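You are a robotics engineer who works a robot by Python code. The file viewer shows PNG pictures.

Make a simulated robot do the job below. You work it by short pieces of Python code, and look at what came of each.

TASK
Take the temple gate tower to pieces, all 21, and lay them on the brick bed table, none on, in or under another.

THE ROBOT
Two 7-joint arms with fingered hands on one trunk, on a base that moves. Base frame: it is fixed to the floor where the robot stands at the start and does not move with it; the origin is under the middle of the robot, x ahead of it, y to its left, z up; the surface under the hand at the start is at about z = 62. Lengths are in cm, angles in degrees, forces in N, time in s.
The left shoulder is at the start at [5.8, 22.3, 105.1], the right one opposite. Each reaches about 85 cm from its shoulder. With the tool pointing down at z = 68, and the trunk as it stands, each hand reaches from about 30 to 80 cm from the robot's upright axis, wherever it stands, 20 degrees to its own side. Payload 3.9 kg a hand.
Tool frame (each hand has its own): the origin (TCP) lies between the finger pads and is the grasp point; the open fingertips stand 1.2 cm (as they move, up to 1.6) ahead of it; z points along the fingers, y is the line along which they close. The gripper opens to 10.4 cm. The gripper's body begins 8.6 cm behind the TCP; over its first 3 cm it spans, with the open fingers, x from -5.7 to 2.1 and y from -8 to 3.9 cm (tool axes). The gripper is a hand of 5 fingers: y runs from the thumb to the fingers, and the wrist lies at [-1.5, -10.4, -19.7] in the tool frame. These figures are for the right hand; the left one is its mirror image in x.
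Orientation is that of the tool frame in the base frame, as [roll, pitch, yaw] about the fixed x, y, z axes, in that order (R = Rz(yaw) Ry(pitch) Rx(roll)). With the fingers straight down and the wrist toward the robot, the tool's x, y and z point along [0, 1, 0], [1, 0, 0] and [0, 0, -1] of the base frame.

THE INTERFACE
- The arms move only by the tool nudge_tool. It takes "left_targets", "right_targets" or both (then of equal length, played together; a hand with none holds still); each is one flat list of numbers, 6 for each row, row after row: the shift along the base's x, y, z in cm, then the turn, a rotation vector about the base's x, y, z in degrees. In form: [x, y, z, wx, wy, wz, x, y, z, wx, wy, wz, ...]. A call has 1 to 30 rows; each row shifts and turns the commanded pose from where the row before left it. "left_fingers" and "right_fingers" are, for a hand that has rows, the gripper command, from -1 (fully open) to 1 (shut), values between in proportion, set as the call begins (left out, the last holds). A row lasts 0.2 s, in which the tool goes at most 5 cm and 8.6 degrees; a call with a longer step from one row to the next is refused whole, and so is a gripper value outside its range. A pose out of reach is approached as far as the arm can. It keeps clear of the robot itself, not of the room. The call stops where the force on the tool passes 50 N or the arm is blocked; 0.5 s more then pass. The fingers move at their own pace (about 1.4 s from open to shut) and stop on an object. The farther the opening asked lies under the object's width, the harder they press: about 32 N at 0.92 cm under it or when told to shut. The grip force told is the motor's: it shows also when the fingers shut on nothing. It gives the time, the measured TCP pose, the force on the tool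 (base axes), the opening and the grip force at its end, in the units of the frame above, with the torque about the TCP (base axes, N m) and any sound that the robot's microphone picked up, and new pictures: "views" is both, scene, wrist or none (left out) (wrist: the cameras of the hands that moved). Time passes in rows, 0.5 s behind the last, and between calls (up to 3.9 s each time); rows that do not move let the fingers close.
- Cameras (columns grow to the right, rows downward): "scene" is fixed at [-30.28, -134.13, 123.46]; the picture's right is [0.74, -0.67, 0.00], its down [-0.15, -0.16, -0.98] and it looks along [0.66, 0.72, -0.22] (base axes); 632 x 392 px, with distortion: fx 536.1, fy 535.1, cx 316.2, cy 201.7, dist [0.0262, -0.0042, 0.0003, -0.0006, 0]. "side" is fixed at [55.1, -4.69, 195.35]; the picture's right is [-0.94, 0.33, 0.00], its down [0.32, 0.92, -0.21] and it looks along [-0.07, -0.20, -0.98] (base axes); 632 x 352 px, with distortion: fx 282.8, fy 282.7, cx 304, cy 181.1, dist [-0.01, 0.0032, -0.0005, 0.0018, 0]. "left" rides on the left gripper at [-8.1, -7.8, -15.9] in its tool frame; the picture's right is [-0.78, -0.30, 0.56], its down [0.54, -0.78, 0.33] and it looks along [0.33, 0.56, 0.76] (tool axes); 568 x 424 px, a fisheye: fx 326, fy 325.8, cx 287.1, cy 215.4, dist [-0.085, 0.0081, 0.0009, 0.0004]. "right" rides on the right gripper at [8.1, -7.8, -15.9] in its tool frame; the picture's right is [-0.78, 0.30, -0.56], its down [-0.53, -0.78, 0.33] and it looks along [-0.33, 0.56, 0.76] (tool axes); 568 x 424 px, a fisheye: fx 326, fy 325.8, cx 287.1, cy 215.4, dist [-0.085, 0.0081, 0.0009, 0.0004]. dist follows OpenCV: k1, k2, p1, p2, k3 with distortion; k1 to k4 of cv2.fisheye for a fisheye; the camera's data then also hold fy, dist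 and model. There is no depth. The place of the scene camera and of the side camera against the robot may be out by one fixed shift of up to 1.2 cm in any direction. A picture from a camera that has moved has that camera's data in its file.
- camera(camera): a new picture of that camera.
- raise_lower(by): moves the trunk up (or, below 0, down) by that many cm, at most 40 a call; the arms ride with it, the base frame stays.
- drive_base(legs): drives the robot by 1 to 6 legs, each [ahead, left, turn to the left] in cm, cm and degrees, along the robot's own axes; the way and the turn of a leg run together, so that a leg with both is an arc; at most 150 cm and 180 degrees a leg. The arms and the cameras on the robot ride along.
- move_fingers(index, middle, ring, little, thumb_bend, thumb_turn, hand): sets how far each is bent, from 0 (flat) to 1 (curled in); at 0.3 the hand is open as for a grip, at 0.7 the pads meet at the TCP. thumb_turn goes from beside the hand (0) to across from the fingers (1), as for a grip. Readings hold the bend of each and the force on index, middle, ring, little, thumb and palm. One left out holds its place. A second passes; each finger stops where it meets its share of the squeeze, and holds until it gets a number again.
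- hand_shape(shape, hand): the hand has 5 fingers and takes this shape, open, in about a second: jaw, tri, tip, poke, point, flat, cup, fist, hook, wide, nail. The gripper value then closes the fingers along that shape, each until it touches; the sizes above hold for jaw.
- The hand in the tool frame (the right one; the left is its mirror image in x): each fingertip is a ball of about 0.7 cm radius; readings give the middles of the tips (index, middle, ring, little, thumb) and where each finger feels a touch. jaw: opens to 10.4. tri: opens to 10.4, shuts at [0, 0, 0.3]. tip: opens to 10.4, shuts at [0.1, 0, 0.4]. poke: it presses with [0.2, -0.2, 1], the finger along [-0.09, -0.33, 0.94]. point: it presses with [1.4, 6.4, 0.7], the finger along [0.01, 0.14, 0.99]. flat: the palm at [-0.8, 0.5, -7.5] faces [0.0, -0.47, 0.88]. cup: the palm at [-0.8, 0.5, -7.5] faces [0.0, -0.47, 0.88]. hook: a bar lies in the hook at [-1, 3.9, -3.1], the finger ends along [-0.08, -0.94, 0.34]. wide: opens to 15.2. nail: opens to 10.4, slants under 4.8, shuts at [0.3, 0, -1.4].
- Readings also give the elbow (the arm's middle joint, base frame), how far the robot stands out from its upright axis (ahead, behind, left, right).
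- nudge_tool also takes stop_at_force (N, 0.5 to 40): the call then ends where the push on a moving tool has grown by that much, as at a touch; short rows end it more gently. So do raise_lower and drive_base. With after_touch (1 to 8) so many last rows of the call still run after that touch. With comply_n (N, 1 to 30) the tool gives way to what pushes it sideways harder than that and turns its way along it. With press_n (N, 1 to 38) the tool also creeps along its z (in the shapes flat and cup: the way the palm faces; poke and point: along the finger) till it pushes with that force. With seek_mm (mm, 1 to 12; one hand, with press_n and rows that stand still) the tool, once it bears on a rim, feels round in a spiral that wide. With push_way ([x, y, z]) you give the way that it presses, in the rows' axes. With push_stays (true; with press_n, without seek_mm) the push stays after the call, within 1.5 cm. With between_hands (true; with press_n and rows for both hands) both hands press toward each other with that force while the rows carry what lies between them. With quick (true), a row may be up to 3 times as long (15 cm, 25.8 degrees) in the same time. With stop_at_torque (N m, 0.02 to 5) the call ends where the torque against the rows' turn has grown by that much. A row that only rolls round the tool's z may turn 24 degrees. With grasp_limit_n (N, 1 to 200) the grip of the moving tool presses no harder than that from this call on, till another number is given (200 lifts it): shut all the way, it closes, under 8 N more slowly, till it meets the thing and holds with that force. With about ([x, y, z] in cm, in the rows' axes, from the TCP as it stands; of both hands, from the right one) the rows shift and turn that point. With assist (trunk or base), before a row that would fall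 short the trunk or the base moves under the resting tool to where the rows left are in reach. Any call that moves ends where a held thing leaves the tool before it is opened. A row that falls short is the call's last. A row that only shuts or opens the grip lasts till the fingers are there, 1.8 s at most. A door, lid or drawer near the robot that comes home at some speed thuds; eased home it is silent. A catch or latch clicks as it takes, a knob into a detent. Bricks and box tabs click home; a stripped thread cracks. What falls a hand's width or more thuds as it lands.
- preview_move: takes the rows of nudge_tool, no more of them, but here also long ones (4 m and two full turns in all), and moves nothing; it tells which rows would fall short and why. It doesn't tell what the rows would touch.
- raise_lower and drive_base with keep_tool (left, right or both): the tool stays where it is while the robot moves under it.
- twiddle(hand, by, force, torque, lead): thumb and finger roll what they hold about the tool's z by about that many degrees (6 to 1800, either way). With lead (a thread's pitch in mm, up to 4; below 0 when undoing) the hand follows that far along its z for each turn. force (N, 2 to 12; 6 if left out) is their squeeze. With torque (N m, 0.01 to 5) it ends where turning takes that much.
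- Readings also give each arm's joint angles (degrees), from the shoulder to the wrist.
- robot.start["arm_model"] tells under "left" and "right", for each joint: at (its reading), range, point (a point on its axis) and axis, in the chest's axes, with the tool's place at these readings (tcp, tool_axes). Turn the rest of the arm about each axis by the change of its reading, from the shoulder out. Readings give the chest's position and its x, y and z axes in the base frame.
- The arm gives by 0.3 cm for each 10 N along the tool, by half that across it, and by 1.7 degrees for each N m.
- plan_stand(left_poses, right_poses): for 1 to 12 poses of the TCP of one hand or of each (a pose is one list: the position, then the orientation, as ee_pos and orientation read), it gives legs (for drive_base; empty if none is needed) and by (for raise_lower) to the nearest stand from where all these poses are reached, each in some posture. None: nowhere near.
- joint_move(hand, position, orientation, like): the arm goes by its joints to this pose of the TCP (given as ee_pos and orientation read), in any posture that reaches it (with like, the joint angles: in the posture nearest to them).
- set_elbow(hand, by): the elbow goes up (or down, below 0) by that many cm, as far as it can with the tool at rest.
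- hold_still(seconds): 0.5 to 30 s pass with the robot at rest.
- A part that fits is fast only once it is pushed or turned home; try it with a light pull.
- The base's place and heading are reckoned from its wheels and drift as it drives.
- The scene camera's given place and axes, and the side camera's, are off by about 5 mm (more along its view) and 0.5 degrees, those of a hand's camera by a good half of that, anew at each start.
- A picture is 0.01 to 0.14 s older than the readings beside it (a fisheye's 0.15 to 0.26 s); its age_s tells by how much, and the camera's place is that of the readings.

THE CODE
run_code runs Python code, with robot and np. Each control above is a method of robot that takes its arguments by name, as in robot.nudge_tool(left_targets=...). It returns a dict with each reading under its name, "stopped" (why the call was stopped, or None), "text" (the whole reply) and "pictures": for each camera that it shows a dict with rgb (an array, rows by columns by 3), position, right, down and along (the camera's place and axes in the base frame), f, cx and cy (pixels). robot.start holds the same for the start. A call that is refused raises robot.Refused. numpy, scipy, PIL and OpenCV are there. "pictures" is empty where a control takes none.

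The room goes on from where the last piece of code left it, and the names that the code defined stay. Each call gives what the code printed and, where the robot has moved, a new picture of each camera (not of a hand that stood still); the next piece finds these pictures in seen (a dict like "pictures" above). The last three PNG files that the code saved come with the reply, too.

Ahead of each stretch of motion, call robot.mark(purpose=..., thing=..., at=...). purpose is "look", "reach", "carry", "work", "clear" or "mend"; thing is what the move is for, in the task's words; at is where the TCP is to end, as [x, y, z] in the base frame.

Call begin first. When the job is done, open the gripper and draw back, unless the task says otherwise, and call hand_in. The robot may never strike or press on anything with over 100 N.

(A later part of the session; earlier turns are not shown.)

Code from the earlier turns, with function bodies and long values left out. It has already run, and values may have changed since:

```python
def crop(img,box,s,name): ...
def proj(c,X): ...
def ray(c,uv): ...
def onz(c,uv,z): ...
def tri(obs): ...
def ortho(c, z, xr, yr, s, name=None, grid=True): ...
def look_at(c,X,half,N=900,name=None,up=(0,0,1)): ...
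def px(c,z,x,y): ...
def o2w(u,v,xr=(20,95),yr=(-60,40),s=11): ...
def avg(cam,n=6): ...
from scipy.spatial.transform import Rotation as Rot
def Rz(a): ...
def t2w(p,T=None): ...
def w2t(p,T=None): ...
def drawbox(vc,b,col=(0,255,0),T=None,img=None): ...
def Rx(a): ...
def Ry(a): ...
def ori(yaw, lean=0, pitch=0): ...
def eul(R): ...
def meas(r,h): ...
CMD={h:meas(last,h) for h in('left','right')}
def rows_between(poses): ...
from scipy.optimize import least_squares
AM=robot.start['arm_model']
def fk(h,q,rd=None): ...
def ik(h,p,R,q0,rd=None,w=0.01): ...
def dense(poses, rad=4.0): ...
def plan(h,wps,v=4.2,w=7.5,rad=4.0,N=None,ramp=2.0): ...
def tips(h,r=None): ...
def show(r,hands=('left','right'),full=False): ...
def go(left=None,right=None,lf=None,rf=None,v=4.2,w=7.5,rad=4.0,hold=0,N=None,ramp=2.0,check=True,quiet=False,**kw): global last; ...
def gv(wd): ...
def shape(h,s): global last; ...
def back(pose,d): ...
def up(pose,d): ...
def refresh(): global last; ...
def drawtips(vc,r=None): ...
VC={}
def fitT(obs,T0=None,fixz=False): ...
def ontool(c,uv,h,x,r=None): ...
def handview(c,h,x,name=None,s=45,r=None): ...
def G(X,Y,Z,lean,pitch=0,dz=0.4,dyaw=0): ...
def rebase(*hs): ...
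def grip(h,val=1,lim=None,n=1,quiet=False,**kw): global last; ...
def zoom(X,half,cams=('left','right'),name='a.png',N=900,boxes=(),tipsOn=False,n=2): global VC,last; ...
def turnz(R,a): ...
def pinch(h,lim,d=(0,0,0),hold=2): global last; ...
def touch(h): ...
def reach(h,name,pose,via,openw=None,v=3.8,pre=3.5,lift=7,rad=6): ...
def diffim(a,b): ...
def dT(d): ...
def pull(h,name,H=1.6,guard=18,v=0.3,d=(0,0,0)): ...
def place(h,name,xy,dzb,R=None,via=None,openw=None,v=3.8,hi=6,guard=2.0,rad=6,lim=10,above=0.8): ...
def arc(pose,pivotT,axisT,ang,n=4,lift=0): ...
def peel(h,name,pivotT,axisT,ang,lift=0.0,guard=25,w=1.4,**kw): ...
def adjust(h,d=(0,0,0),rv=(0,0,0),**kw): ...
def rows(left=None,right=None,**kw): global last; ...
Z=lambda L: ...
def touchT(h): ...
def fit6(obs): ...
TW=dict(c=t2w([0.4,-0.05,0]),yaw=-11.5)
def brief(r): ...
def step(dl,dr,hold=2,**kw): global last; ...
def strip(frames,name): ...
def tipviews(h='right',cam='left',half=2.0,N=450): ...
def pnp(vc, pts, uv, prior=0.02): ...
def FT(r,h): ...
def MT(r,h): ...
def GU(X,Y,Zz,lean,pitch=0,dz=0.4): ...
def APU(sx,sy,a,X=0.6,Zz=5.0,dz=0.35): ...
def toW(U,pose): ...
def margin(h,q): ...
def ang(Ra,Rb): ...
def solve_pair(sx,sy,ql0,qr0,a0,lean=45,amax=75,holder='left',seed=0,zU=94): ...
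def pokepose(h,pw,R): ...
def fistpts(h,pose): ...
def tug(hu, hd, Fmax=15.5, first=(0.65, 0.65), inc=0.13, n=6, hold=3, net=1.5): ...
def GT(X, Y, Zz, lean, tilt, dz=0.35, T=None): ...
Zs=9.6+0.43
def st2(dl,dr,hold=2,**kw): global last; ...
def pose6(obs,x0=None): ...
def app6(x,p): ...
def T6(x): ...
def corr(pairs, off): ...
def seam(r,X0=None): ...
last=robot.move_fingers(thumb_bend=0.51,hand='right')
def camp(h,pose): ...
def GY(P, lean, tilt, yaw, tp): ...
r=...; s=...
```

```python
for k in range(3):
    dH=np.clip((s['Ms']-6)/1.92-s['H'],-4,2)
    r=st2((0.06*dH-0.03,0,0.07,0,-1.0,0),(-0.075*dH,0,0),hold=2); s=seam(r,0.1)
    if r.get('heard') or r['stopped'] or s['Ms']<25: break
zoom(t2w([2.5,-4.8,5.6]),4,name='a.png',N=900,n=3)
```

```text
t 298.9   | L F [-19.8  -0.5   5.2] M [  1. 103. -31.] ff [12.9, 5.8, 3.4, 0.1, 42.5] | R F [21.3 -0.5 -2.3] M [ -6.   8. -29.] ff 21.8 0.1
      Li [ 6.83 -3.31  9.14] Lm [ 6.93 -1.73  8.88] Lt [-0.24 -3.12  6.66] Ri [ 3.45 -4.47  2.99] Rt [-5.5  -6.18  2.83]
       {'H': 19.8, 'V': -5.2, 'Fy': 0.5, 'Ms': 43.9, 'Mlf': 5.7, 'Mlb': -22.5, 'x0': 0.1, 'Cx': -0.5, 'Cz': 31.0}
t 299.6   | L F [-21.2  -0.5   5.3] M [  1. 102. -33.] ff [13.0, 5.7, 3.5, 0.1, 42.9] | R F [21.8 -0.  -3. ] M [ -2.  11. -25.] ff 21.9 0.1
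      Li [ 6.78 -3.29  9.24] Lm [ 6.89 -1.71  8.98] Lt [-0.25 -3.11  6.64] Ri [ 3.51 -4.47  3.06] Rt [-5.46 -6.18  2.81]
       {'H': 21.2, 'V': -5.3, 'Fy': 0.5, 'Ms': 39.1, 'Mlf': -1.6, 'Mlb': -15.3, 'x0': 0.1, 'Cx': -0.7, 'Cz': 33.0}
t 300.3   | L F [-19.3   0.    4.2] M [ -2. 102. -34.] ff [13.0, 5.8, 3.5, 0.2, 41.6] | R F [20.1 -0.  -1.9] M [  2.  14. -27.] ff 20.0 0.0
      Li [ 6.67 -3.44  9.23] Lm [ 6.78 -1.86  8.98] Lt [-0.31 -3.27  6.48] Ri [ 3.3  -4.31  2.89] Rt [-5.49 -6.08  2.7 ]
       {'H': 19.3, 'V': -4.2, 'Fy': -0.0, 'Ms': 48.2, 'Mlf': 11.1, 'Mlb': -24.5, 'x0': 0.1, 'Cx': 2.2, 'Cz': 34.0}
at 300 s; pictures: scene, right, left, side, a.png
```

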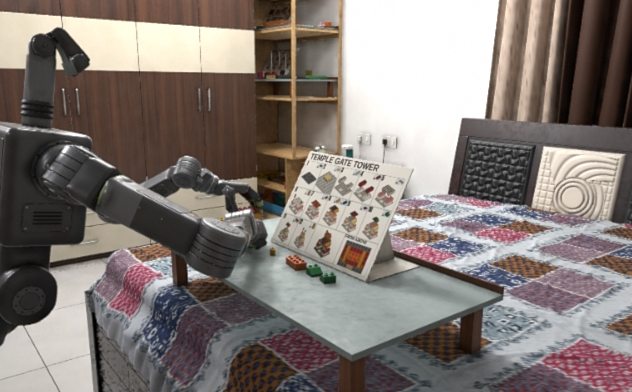

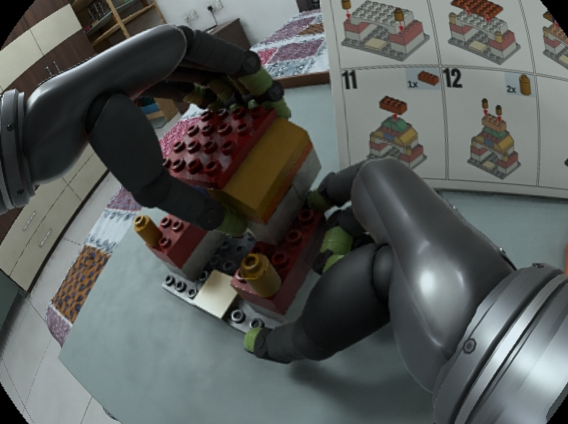

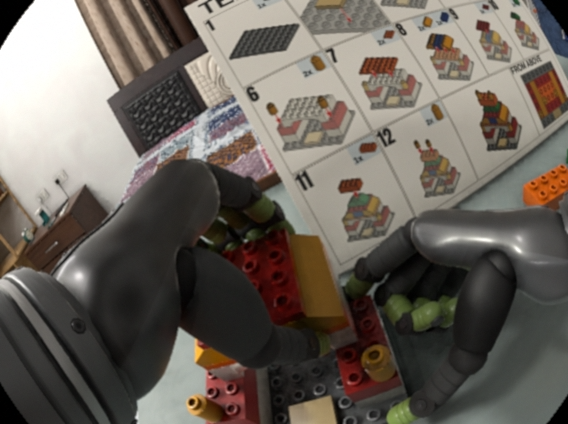

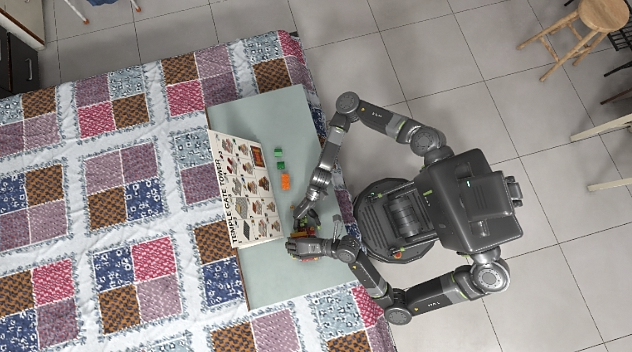

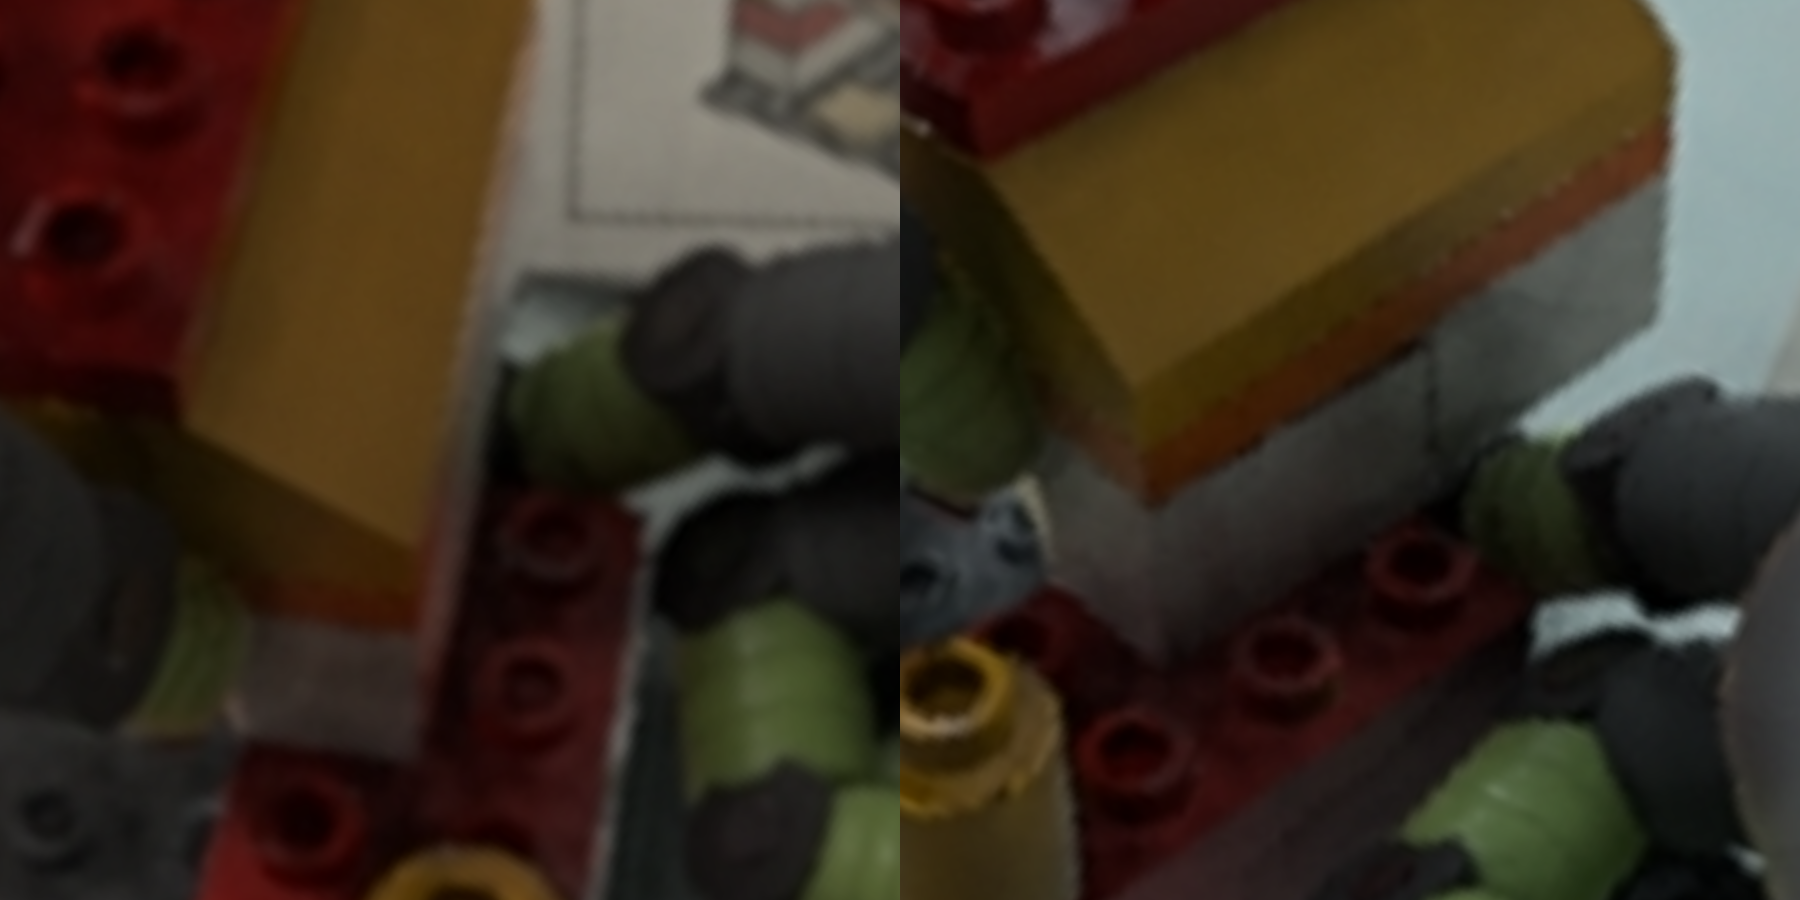

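```python
for k in range(5):
    dH=np.clip((s['Ms']-6)/1.92-s['H'],-4,1.5)
    r=st2((0.06*dH-0.04,0,0.09,0,-1.2,0),(-0.075*dH,0,0),hold=1); s=seam(r,0.1)
    if r.get('heard') or r['stopped'] or s['Ms']<28: break
zoom(t2w([2.5,-4.8,5.6]),5,name='a.png',N=900,n=3)
```

```text
t 300.9   | L F [-20.6   0.8   3.6] M [  6. 109. -34.] ff [12.9, 5.7, 3.5, 0.1, 42.6] | R F [21.4  0.4 -2.3] M [ -1.   8. -25.] ff 21.0 0.0
      Li [ 6.6  -3.31  9.47] Lm [ 6.71 -1.73  9.22] Lt [-0.33 -3.13  6.61] Ri [ 3.3  -4.33  2.9 ] Rt [-5.48 -6.08  2.71]
       {'H': 20.6, 'V': -3.6, 'Fy': -0.8, 'Ms': 50.8, 'Mlf': 11.2, 'Mlb': -22.8, 'x0': 0.1, 'Cx': -5.6, 'Cz': 34.0}
t 301.7   | L F [-18.4  -2.1   9.7] M [ 15.  89. -40.] ff [12.1, 6.2, 4.1, 0.4, 40.6] | R F [21.5 -0.1 -1.9] M [  1.   4. -17.] ff 21.5 0.0
      Li [ 6.62 -3.14 10.03] Lm [ 6.73 -1.55  9.79] Lt [-0.22 -2.99  6.97] Ri [ 3.26 -4.37  3.16] Rt [-5.53 -6.13  2.97]
       {'H': 18.4, 'V': -9.7, 'Fy': 2.1, 'Ms': 5.0, 'Mlf': -30.3, 'Mlb': -0.8, 'x0': 0.1, 'Cx': -14.8, 'Cz': 40.0}
at 302 s; pictures: scene, left, side, a.png
```

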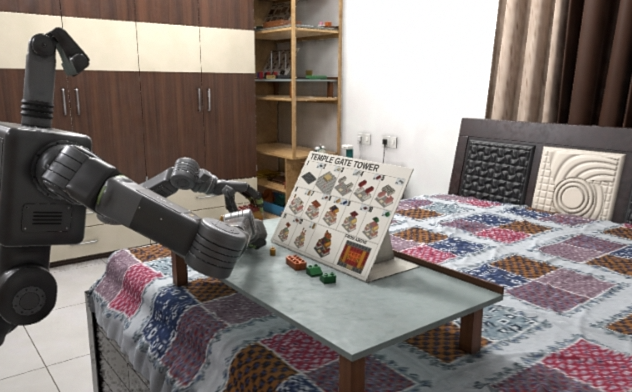

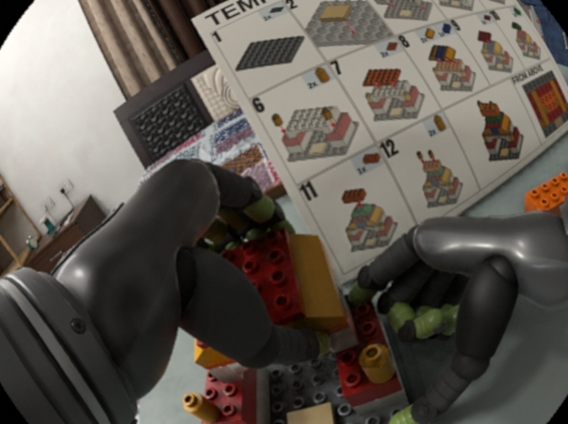

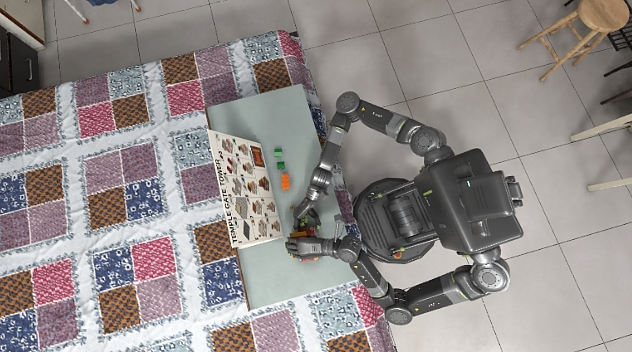

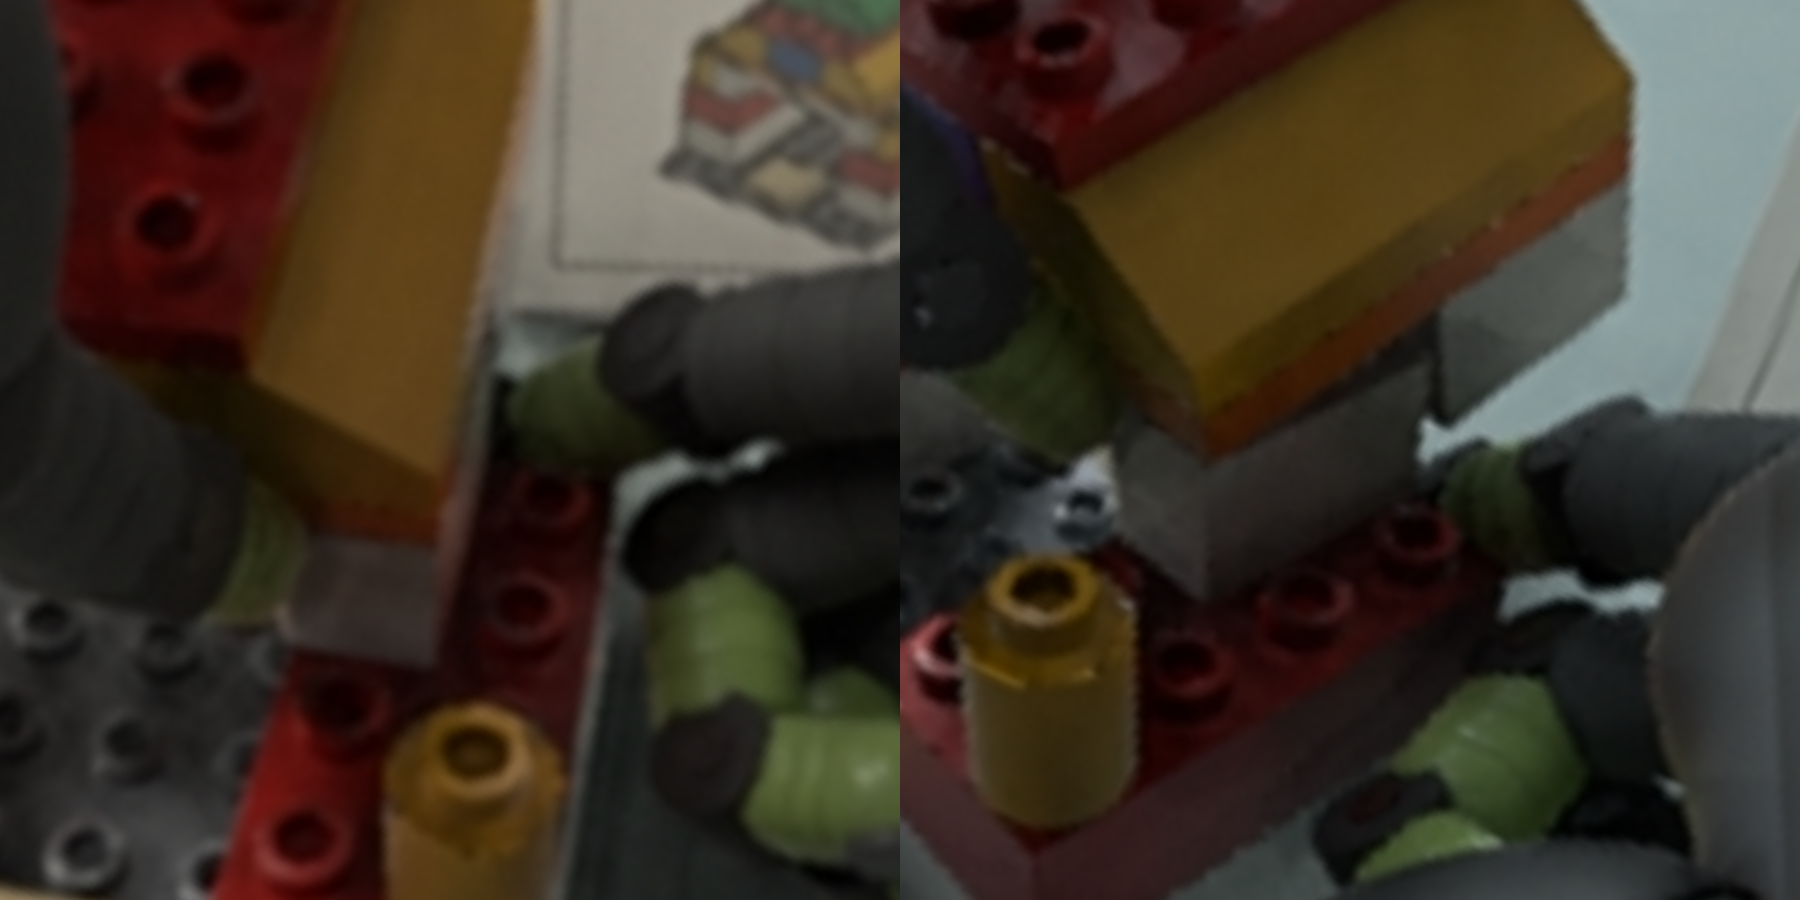

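```python
robot.mark(purpose='carry',thing='roof with rear arch',at=[float(x) for x in CMD['left'][0]+[0,0,3]])
pl,Rl=CMD['left']; pr,Rr=CMD['right']
print(w2t(pl),w2t(meas(last,'left')[0]),w2t(pr),w2t(meas(last,'right')[0]))
r=go(left=[(pl+dT([-0.95,-0.1,0.45]),Rl)],right=[(pr+dT([1.7,0,-0.1]),Rr)],N=4,hold=1,quiet=True); r=st2((0,0,0),(0,0,0),hold=0); seam(r,0.0)
zoom(t2w([2.5,-2.5,5.6]),7,name='a.png',N=900,n=2)
```

```text
[ 4.63 -2.48  8.56] [ 3.74 -2.7   9.05] [-1.82 -5.47  2.74] [-1.14 -5.5   3.24]
t 304.1   | L F [-2.8  0.   0.3] M [2. 5. 2.] ff [15.1, 7.3, 5.0, 0.3, 29.1] | R F [ 2.1 -0.3  0.6] M [ 1. -2. -1.] ff 0.9 0.0
      Li [ 6.52 -3.1  10.07] Lm [ 6.75 -1.39  9.75] Lt [ 0.08 -3.06  6.94] Ri [ 3.79 -4.05  2.67] Rt [-4.51 -5.93  2.53]
       {'H': 2.8, 'V': -0.3, 'Fy': -0.0, 'Ms': -3.5, 'Mlf': -8.8, 'Mlb': 7.9, 'x0': 0.0, 'Cx': -2.1, 'Cz': -2.0}
at 304 s; pictures: scene, right, left, side, a.png
```

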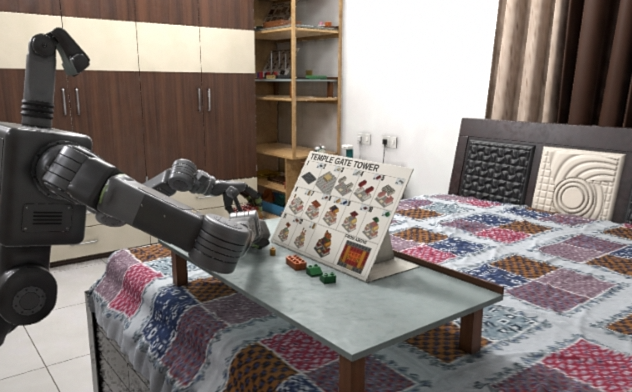

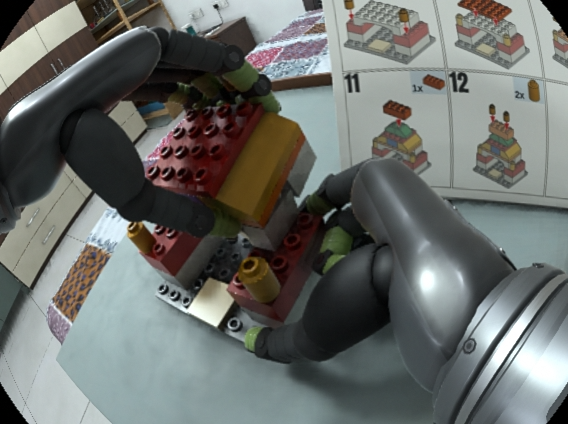

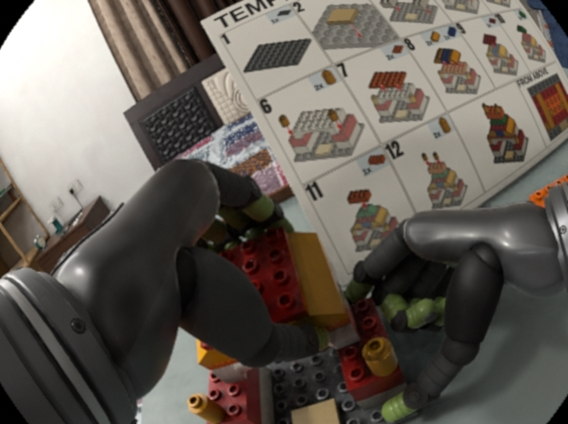

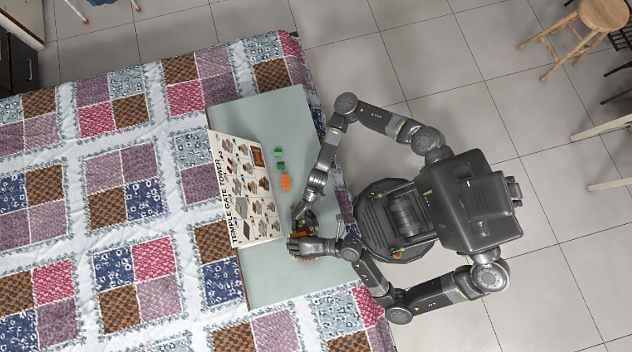

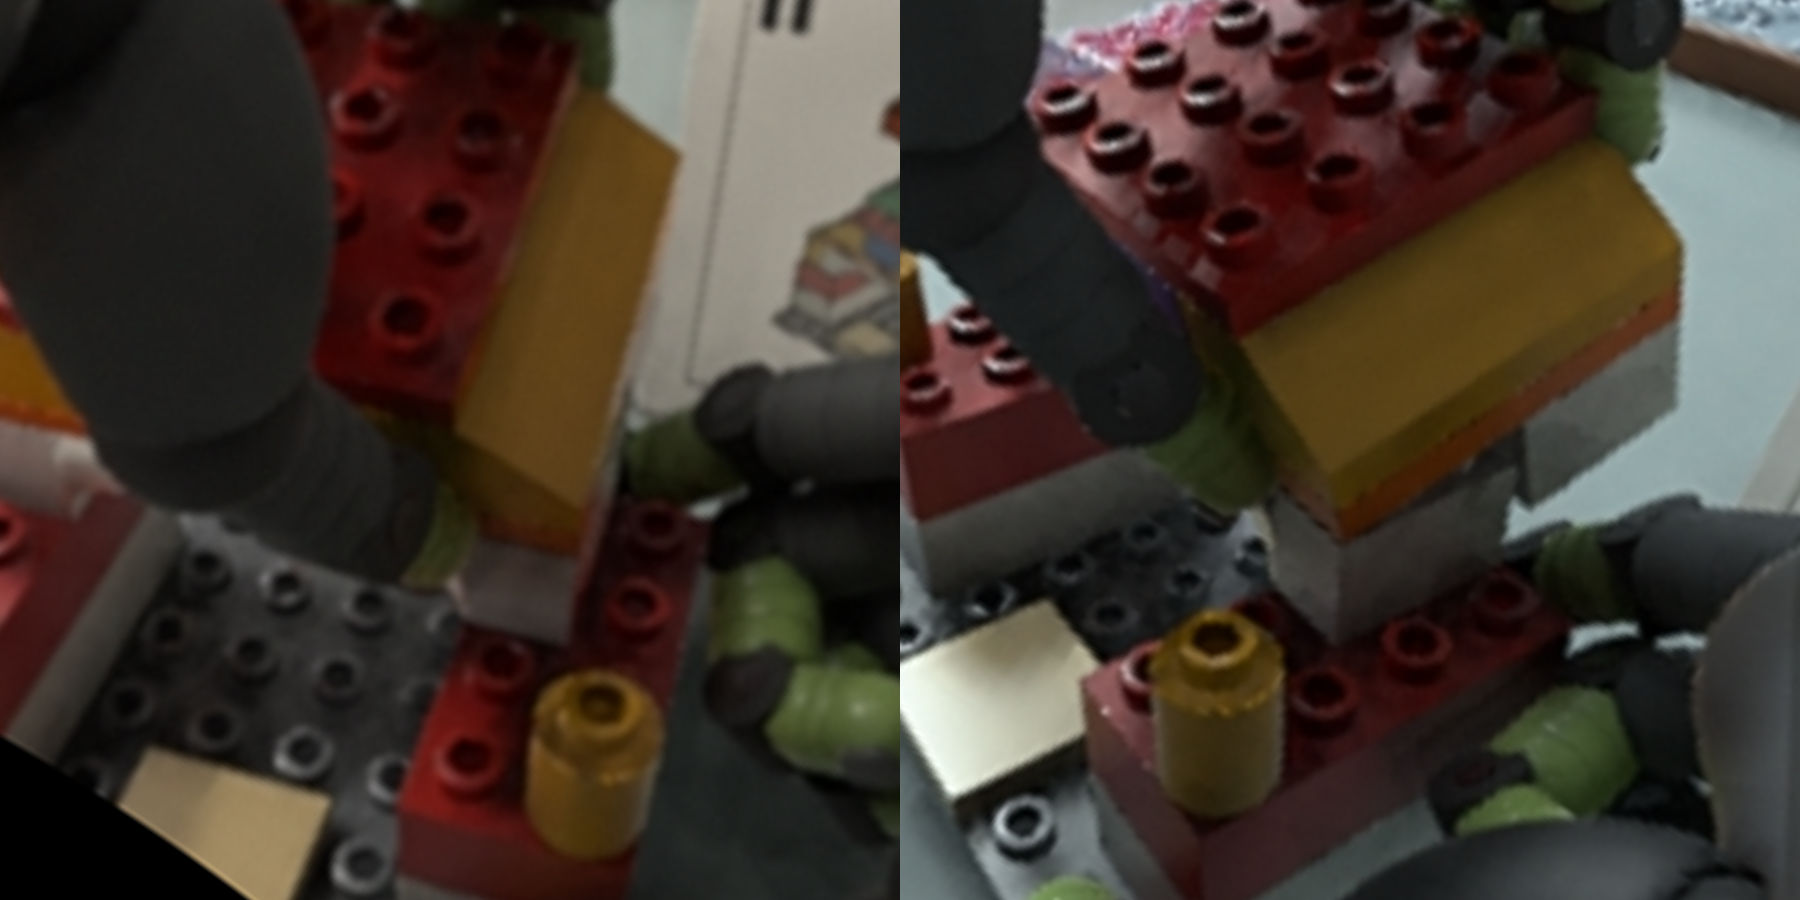

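```python
L_,R_=VC['left'],VC['right']
uR=[(R_,[-2.4,-2.4,Zs],(337,222)),(R_,[-0.8,-2.4,Zs],(437,168)),(R_,[0.8,-2.4,Zs],(533,116)),(R_,[2.4,-2.4,Zs],(623,66)),(R_,[-2.4,-0.8,Zs],(272,178)),(R_,[-2.4,0.8,Zs],(217,138)),(R_,[-2.4,2.4,Zs],(167,101)),(R_,[-0.8,0.8,Zs],(311,93)),(R_,[-0.8,2.4,Zs],(255,59)),(R_,[0.8,-0.8,Zs],(461,78)),(R_,[-3.2,-4.8,6.4],(443,541)),(R_,[3.2,-4.8,6.4],(778,322)),(R_,[3.2,-4.8,4.48],(773,408)),(R_,[0,-4.8,4.48],(628,508))]
uL=[(L_,[-2.4,-2.4,Zs],(408,316)),(L_,[-0.8,-2.4,Zs],(447,216)),(L_,[0.8,-2.4,Zs],(482,128)),(L_,[0.8,-0.8,Zs],(365,107)),(L_,[2.4,-0.8,Zs],(400,28)),(L_,[-3.2,-4.8,6.4],(573,556))]
for b in(uL,uR,uL+uR): xu,e=pose6(b); print(xu.round(2),round(e,1))
def H4(p,R):
    T=np.eye(4); T[:3,:3]=R; T[:3,3]=p; return T
def TWm(): return H4(TW['c'],Rz(TW['yaw']))
def PR4(T): return (T[:3,3].copy(),T[:3,:3].copy())
U_in_L=np.linalg.inv(H4(*meas(last,'left')))@TWm()@T6(xu)
print('left tips in roof',[(np.linalg.inv(U_in_L)@np.r_[t,1])[:3].round(2) for t in last['left_fingertips']])
Rr_=Rot.from_rotvec([-30,0,0],degrees=True).as_matrix()
Ut=TWm()@H4(np.array([1.0,1.0,13.2])-Rr_@[0,0,7.5],Rr_)
PLt=PR4(Ut@np.linalg.inv(U_in_L))
def inU(U,P,lean,tilt,yaw=0,tp=(0.1,0,0.35)):
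    # tool pose, given in the frame U of a part: tool point tp at P
    R=U[:3,:3]@Rz(yaw)@Rot.from_rotvec([0,-tilt,0],degrees=True).as_matrix()@ori(0,lean,0)
    return (U[:3,:3]@np.array(P,float)+U[:3,3]-R@np.array(tp,float),R)
PRt=inU(Ut,[1.6,-4.05,5.15],-88,-7.6)
PRpre=(PRt[0]-3.0*PRt[1][:,2],PRt[1])
print(w2t(PLt[0]),w2t(PRt[0]),w2t(PRpre[0]),np.linalg.norm(camp('left',PLt)-camp('right',PRt)))
pl,Rl=CMD['left']; pr,Rr=CMD['right']
Lw=[(pl+dT([0.1,0,2.8]),Rl),PLt]; Rw=[(pr+dT([0.3,-3.2,1.8]),Rr),PRpre]
n=max(plan('left',Lw,2.5,6,1.5,'?',2),plan('right',Rw,2.5,6,1.5,'?',2))
a=dict(left_targets=rows_between(plan('left',Lw,2.5,6,1.5,n,2)),right_targets=rows_between(plan('right',Rw,2.5,6,1.5,n,2)))
print(n,robot.preview_move(**a)['text'][:600])
```

```text
[  4.47   0.14   0.84   1.5  -10.3    3.64] 0.9
[  4.81  -0.     0.64  -0.44 -10.15   2.89] 2.4
[  4.83   0.03   0.7    0.35 -10.76   2.71] 3.7
left tips in roof [array([ 3.27, -3.18,  8.92]), array([ 3.51, -1.49,  8.55]), array([3.4 , 0.18, 8.48]), array([3.73, 1.82, 9.35]), array([-3.64, -2.85,  7.04])]
[ 1.21 -0.82 15.23] [ 2.59 -4.03 13.29] [ 2.6  -6.58 14.88] 17.364055271455758
9 every row is in reach
left fingertips at the last pose, as now bent (base frame): [[59.2, -6.0, 92.3], [59.6, -4.8, 91.2], [59.9, -3.4, 90.2], [60.5, -1.6, 90.2], [52.3, -5.2, 90.5]]
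right fingertips at the last pose, as now bent (base frame): [[60.5, -11.4, 90.8], [55.1, -15.0, 93.1], [54.3, -16.4, 92.3], [53.9, -17.4, 91.7], [52.3, -9.3, 91.6]]
at 304 s; pictures: scene, side
```

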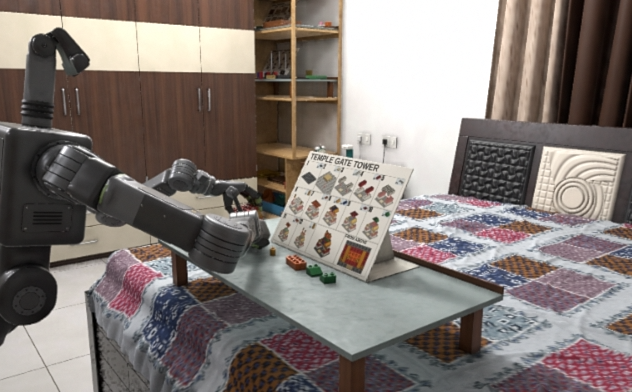

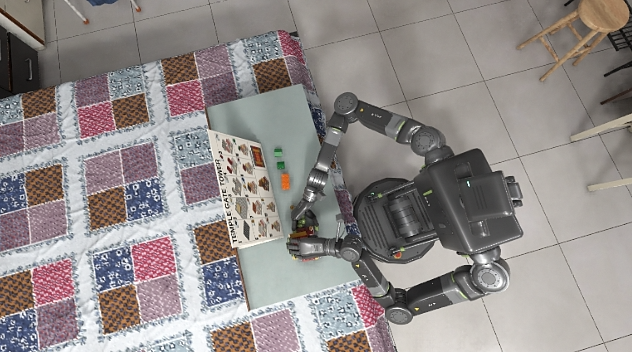

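```python
for yw in(0,-10,-20):
  for roll in(-30,-38):
    Rr_=Rz(yw)@Rot.from_rotvec([roll,0,0],degrees=True).as_matrix()
    Ut=TWm()@H4(np.array([0.5,0.5,13.6])-Rr_@[0,0,7.5],Rr_)
    PLt=PR4(Ut@np.linalg.inv(U_in_L)); PRt=inU(Ut,[1.6,-4.05,5.15],-88,-7.6)
    ql,el=ik('left',*PLt,last['left_joint angles']); qr,er=ik('right',*PRt,[52,53,-60,115,-142,32,-82])
    print(yw,roll,ql.round(),round(el,2),margin('left',ql).min().round(),qr.round(),round(er,2),margin('right',qr).min().round())
print(AM['left']['range'],AM['right']['range'])
```

```text
0 -30 [ 56.  18. -40. 109.  36. -64.  65.] 0.01 35.0 [  65.   51.  -56.  115. -132.   48.  -77.] 0.01 29.0
0 -38 [ 53.  19. -38. 109.  39. -58.  67.] 0.01 35.0 [  71.   48.  -58.  115. -130.   58.  -80.] 0.01 29.0
-10 -30 [ 58.  19. -38. 104.  50. -61.  51.] 0.02 40.0 [  61.   48.  -53.  122. -147.   60.  -63.] 0.02 17.0
-10 -38 [ 54.  19. -35. 103.  55. -57.  51.] 0.03 41.0 [  69.   46.  -56.  121. -142.   69.  -66.] 0.02 22.0
-20 -30 [ 57.  15. -32.  98.  63. -65.  34.] 0.03 38.0 [  58.   43.  -52.  127. -158.   74.  -53.] 0.02 6.0
-20 -38 [ 54.  13. -28.  96.  67. -64.  33.] 0.03 36.0 [  67.   41.  -56.  125. -151.   83.  -56.] 0.03 13.0
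[[-66.0, 170.0], [-23.0, 147.0], [-147.0, 147.0], [2.0, 144.0], [-164.0, 164.0], [-115.0, 115.0], [-172.0, 172.0]] [[-66.0, 170.0], [-23.0, 147.0], [-147.0, 147.0], [2.0, 144.0], [-164.0, 164.0], [-115.0, 115.0], [-172.0, 172.0]]
at 304 s; pictures: none, as the robot has not moved
```

```python
Rr_=Rz(-3)@Rot.from_rotvec([-32,0,0],degrees=True).as_matrix()
Ut=TWm()@H4(np.array([0.5,0.7,13.5])-Rr_@[0,0,7.5],Rr_)
PLt=PR4(Ut@np.linalg.inv(U_in_L)); PRt=inU(Ut,[1.6,-4.05,5.15],-88,-7.6)
PRpre=(PRt[0]-3.0*PRt[1][:,2],PRt[1])
pl,Rl=CMD['left']; pr,Rr=CMD['right']
robot.mark(purpose='reach',thing='rear arch',at=[float(x) for x in PRt[0]])
r=go(left=[(pl+dT([0.1,0,3.0]),Rl),PLt],right=[(pr+dT([0.6,-3.6,1.6]),Rr),PRpre],v=2.5,w=6,rad=1.5,hold=1)
show(last,full=True)
U=H4(*meas(last,'left'))@U_in_L
zoom((U@[1.0,-3,6.5,1])[:3],6,name='a.png',N=900,n=2,tipsOn=True)
```

```text
heard click, click
L p [55.58 -5.39 92.07] T [ 0.53 -1.24 15.82] err [-0.12 -0.16  0.23] [-0.  -0.1 -0.1] F [-0.8, 0.0, -1.2] M [-0.03, -0.02, -0.04] w 4.56 g 31.7 ff [14.6, 7.9, 5.3, 1.4, 30.0, 0.1]
R p [ 55.58 -10.68  91.92] T [ 1.63 -6.41 15.67] err [0.02 0.48 0.23] [ 0.1 -1.8  1.6] F [0.2, -0.4, -0.7] M [0.0, -0.01, 0.01] w 7.09 g 0.0 ff [0.1, 0.1, 0.0, 0.1, 0.0, 0.0]
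heard click, click
L p [55.58 -5.39 92.07] T [ 0.53 -1.24 15.82] err [-0.12 -0.16  0.23] [-0.  -0.1 -0.1] F [-0.8, 0.0, -1.2] M [-0.03, -0.02, -0.04] w 4.56 g 31.7 ff [14.6, 7.9, 5.3, 1.4, 30.0, 0.1]
   tipsT [[3.57, -1.6, 16.62], [3.68, -0.43, 15.51], [3.81, 0.97, 14.49], [3.84, 2.85, 14.19], [-3.25, -1.82, 14.86]] q [56.6, 19.2, -39.7, 108.3, 41.3, -61.2, 62.8]
R p [ 55.58 -10.68  91.92] T [ 1.63 -6.41 15.67] err [0.02 0.48 0.23] [ 0.1 -1.8  1.6] F [0.2, -0.4, -0.7] M [0.0, -0.01, 0.01] w 7.09 g 0.0 ff [0.1, 0.1, 0.0, 0.1, 0.0, 0.0]
   tipsT [[5.96, -6.43, 15.18], [1.0, -10.82, 17.53], [0.45, -12.36, 16.71], [0.21, -13.55, 16.17], [-2.76, -5.8, 15.89]] q [73.2, 56.2, -62.4, 119.1, -131.4, 47.9, -72.3]
at 307 s; pictures: scene, right, left, side, a.png
```

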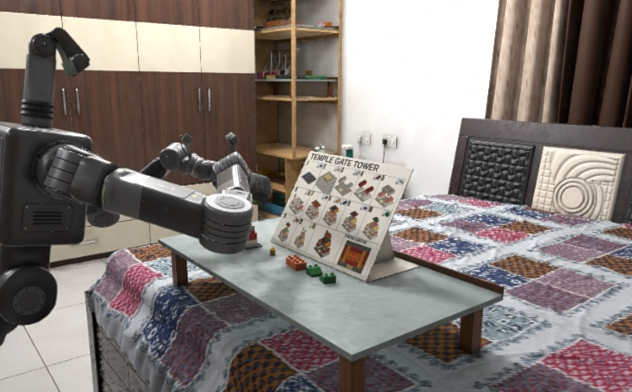

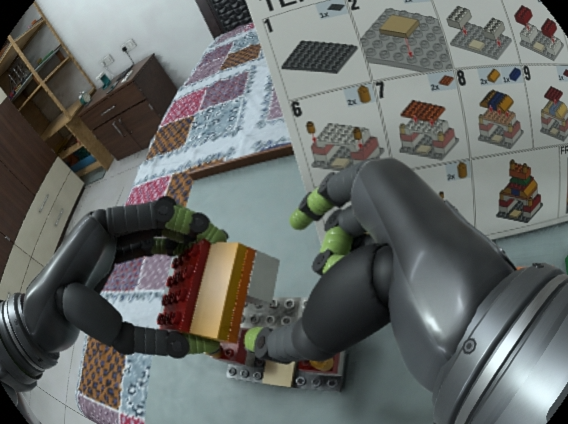

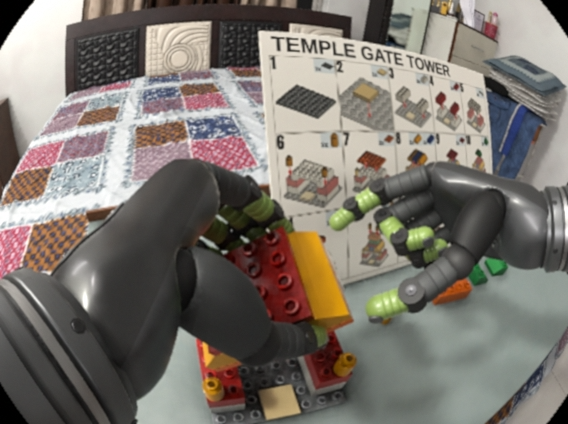

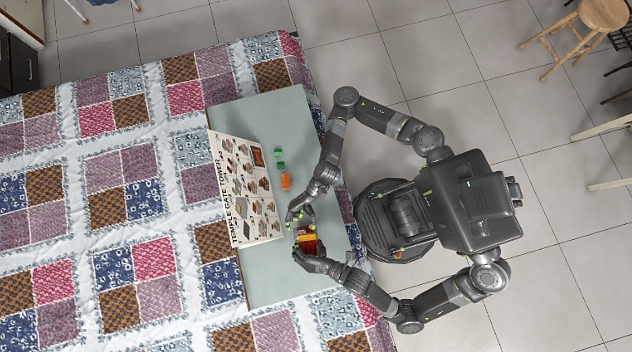

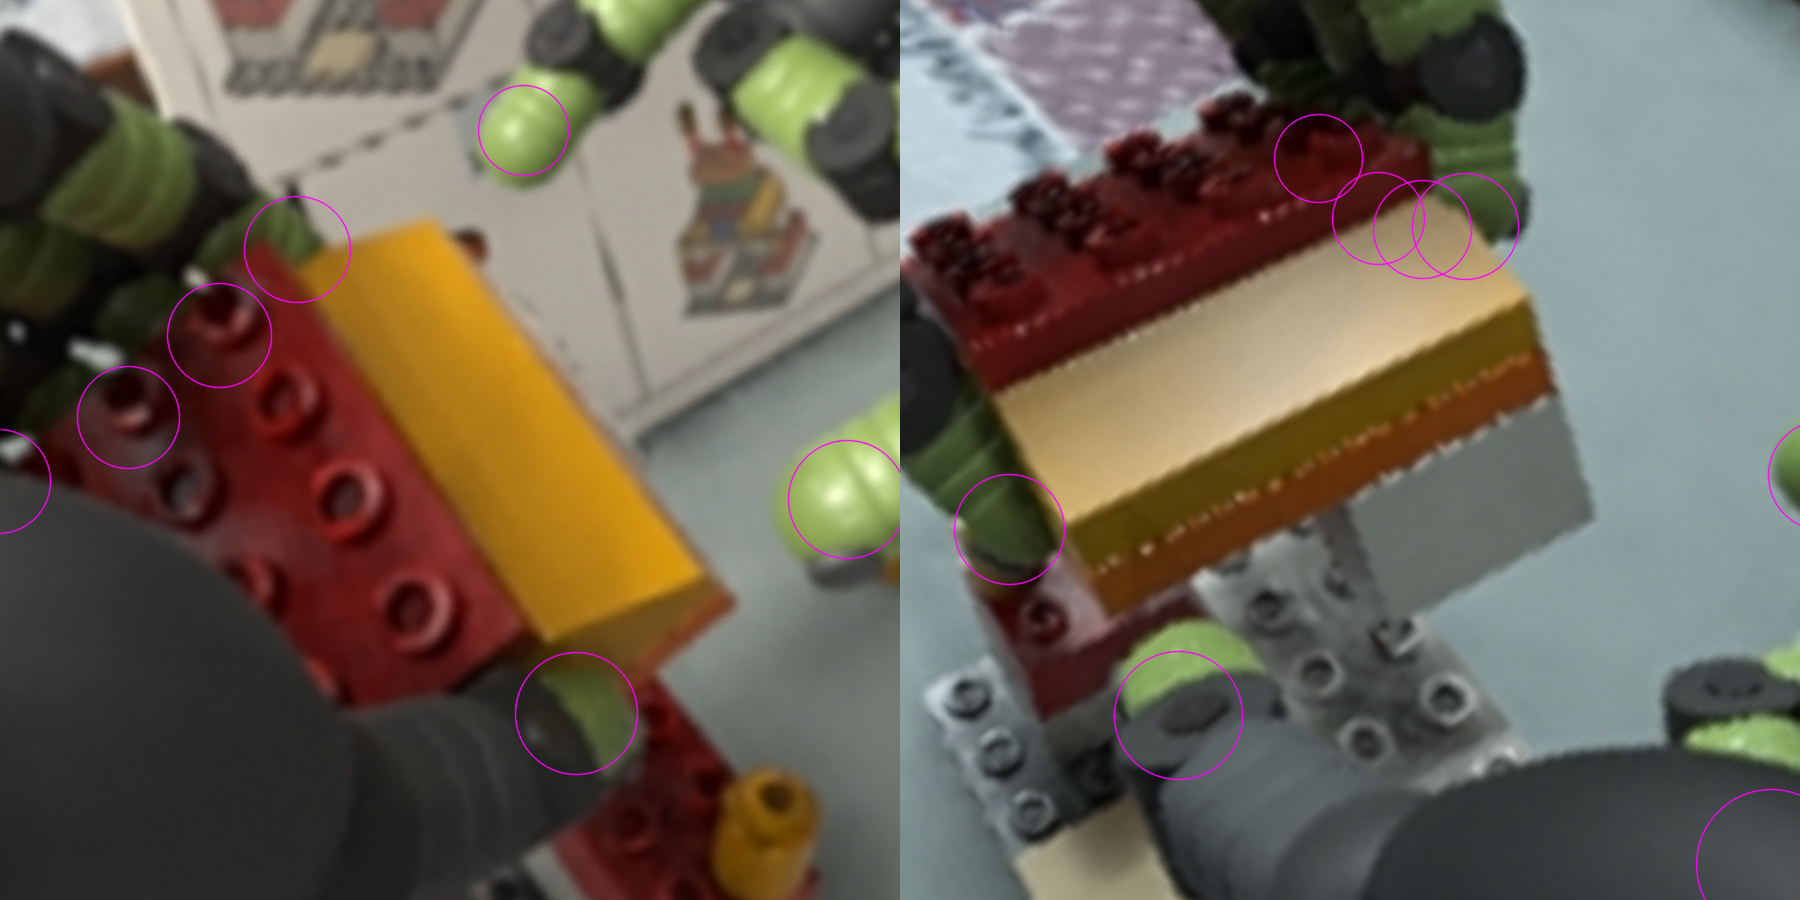

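```python
L_,R_=VC['left'],VC['right']
uR=[(R_,[-3.2,-3.2,8.96],(97,395)),(R_,[3.2,-3.2,8.96],(530,192)),(R_,[-3.2,-4.8,6.4],(210,616)),(R_,[3.2,-4.8,6.4],(657,393)),(R_,[0,-4.8,6.4],(445,497)),(R_,[0,-4.8,4.48],(502,622)),(R_,[3.2,-4.8,4.48],(694,516))]
uL=[(L_,[-2.4,-2.4,Zs],(418,608)),(L_,[-0.8,-2.4,Zs],(350,497)),(L_,[0.8,-2.4,Zs],(287,400)),(L_,[2.4,-2.4,Zs],(227,313)),(L_,[0.8,-0.8,Zs],(186,493)),(L_,[2.4,-0.8,Zs],(130,400)),(L_,[-3.2,-4.8,6.4],(737,602)),(L_,[-3.2,-3.2,8.96],(548,641))]
def fitU(obs,U0):
    def f(x):
        T=U0@T6(x); return np.concatenate([proj(c,T[:3,:3]@np.array(p,float)+T[:3,3])[0]-uv for c,p,uv in obs])
    s=least_squares(f,np.zeros(6)); print('  d',s.x.round(2),'rms',np.sqrt(np.mean(s.fun**2)).round(1)); return U0@T6(s.x)
def inF(U,X): return (np.atleast_2d(X)-U[:3,3])@U[:3,:3]
for b in(uL,uR,uL+uR):
    U1=fitU(b,U); print('    R tips',inF(U1,tips('right'))[[0,4]].round(2).tolist(),'L',inF(U1,tips('left'))[[0,4]].round(2).tolist())
U=U1; U_in_L=np.linalg.inv(H4(*meas(last,'left')))@U
zoom(t2w([0,0,3]),9,cams=('left','right'),name='b.png',N=700,n=2,boxes=['base','rL','rR'])
```

```text
d [ 0.66  0.02 -0.32 -0.42 -5.36  1.74] rms 2.1
    R tips [[5.54, -6.62, 4.97], [-3.1, -6.61, 6.48]] L [[3.36, -3.36, 8.94], [-3.56, -2.7, 7.8]]
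  d [ 0.29 -0.36 -0.02 -3.91 -3.37  4.57] rms 3.9
    R tips [[5.39, -6.81, 4.46], [-3.29, -6.43, 5.67]] L [[3.24, -3.67, 8.53], [-3.59, -2.59, 7.2]]
  d [ 0.62 -0.6   0.02 -3.68 -6.27  1.78] rms 11.0
    R tips [[5.61, -6.28, 4.2], [-3.01, -6.32, 5.84]] L [[3.5, -3.24, 8.38], [-3.43, -2.5, 7.38]]
at 307 s; pictures: b.png
```

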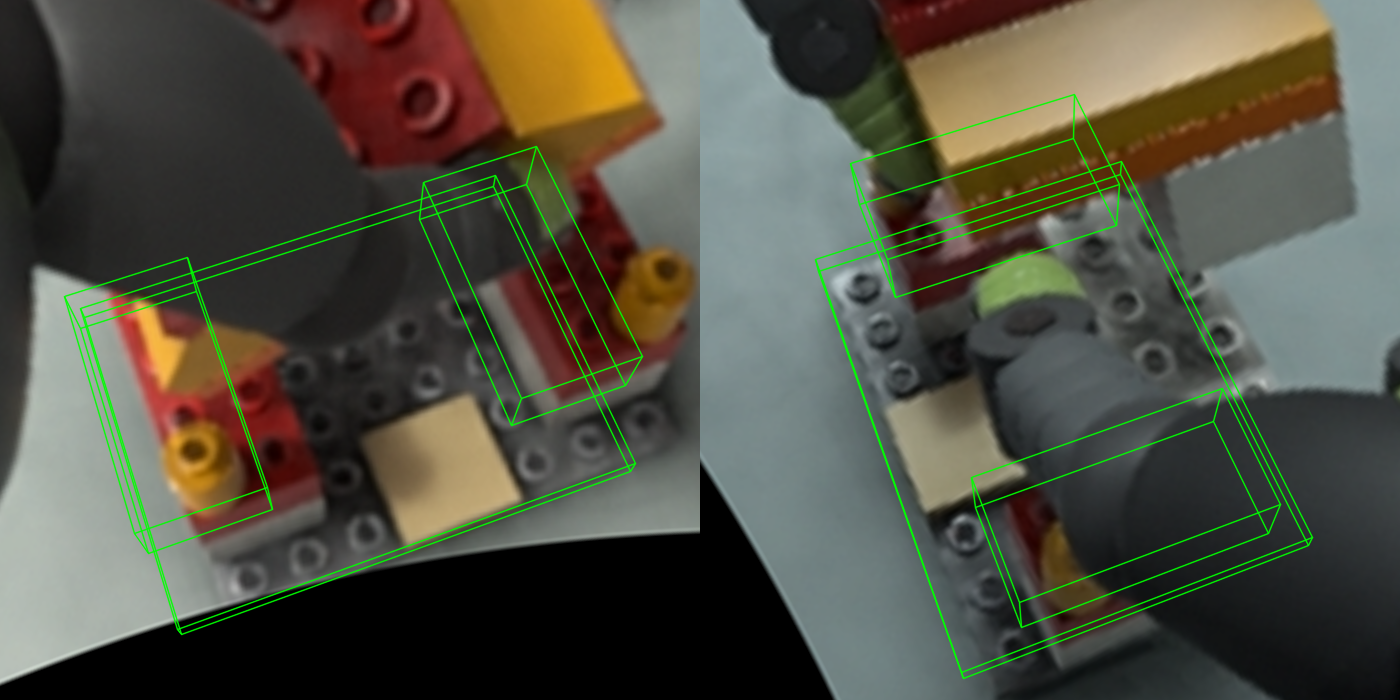

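```python
U=fitU(uR,U)
def mvU(h,U,d,rv=(0,0,0)):
    return list(Rz(-TW['yaw'])@U[:3,:3]@np.array(d,float))+list(Rz(-TW['yaw'])@U[:3,:3]@np.array(rv,float))
p,R=CMD['right']
r=go(right=[(p+U[:3,:3]@np.array([0.45,2.4,-0.02]),Rot.from_rotvec(U[:3,:3]@np.array([0,0,1.5]),degrees=True).as_matrix()@R)],rf=gv(4.3),N=5,hold=1)
print('R tips',inF(U,tips('right'))[[0,4]].round(2).tolist(),last['right_finger forces'])
zoom((U@[1.6,-4,5.6,1])[:3],4,name='a.png',N=900,n=3,tipsOn=True)
```

```text
d [-0.33  0.25  0.02 -0.03  2.8   2.88] rms 3.9
R p [56.27 -9.04 90.6 ] T [ 1.96 -4.66 14.35] err [-0.05  0.29  0.33] [ 0.1 -1.8  1.3] F [0.1, -0.6, -0.8] M [0.01, -0.01, -0.02] w 4.49 g 0.0 ff [0.0, 0.0, 0.0, 0.0, 0.4, 0.0]
R tips [[4.45, -4.47, 4.46], [-1.61, -4.43, 5.38]] [0.0, 0.0, 0.0, 0.0, 0.4, 0.0]
at 308 s; pictures: scene, right, side, a.png
```

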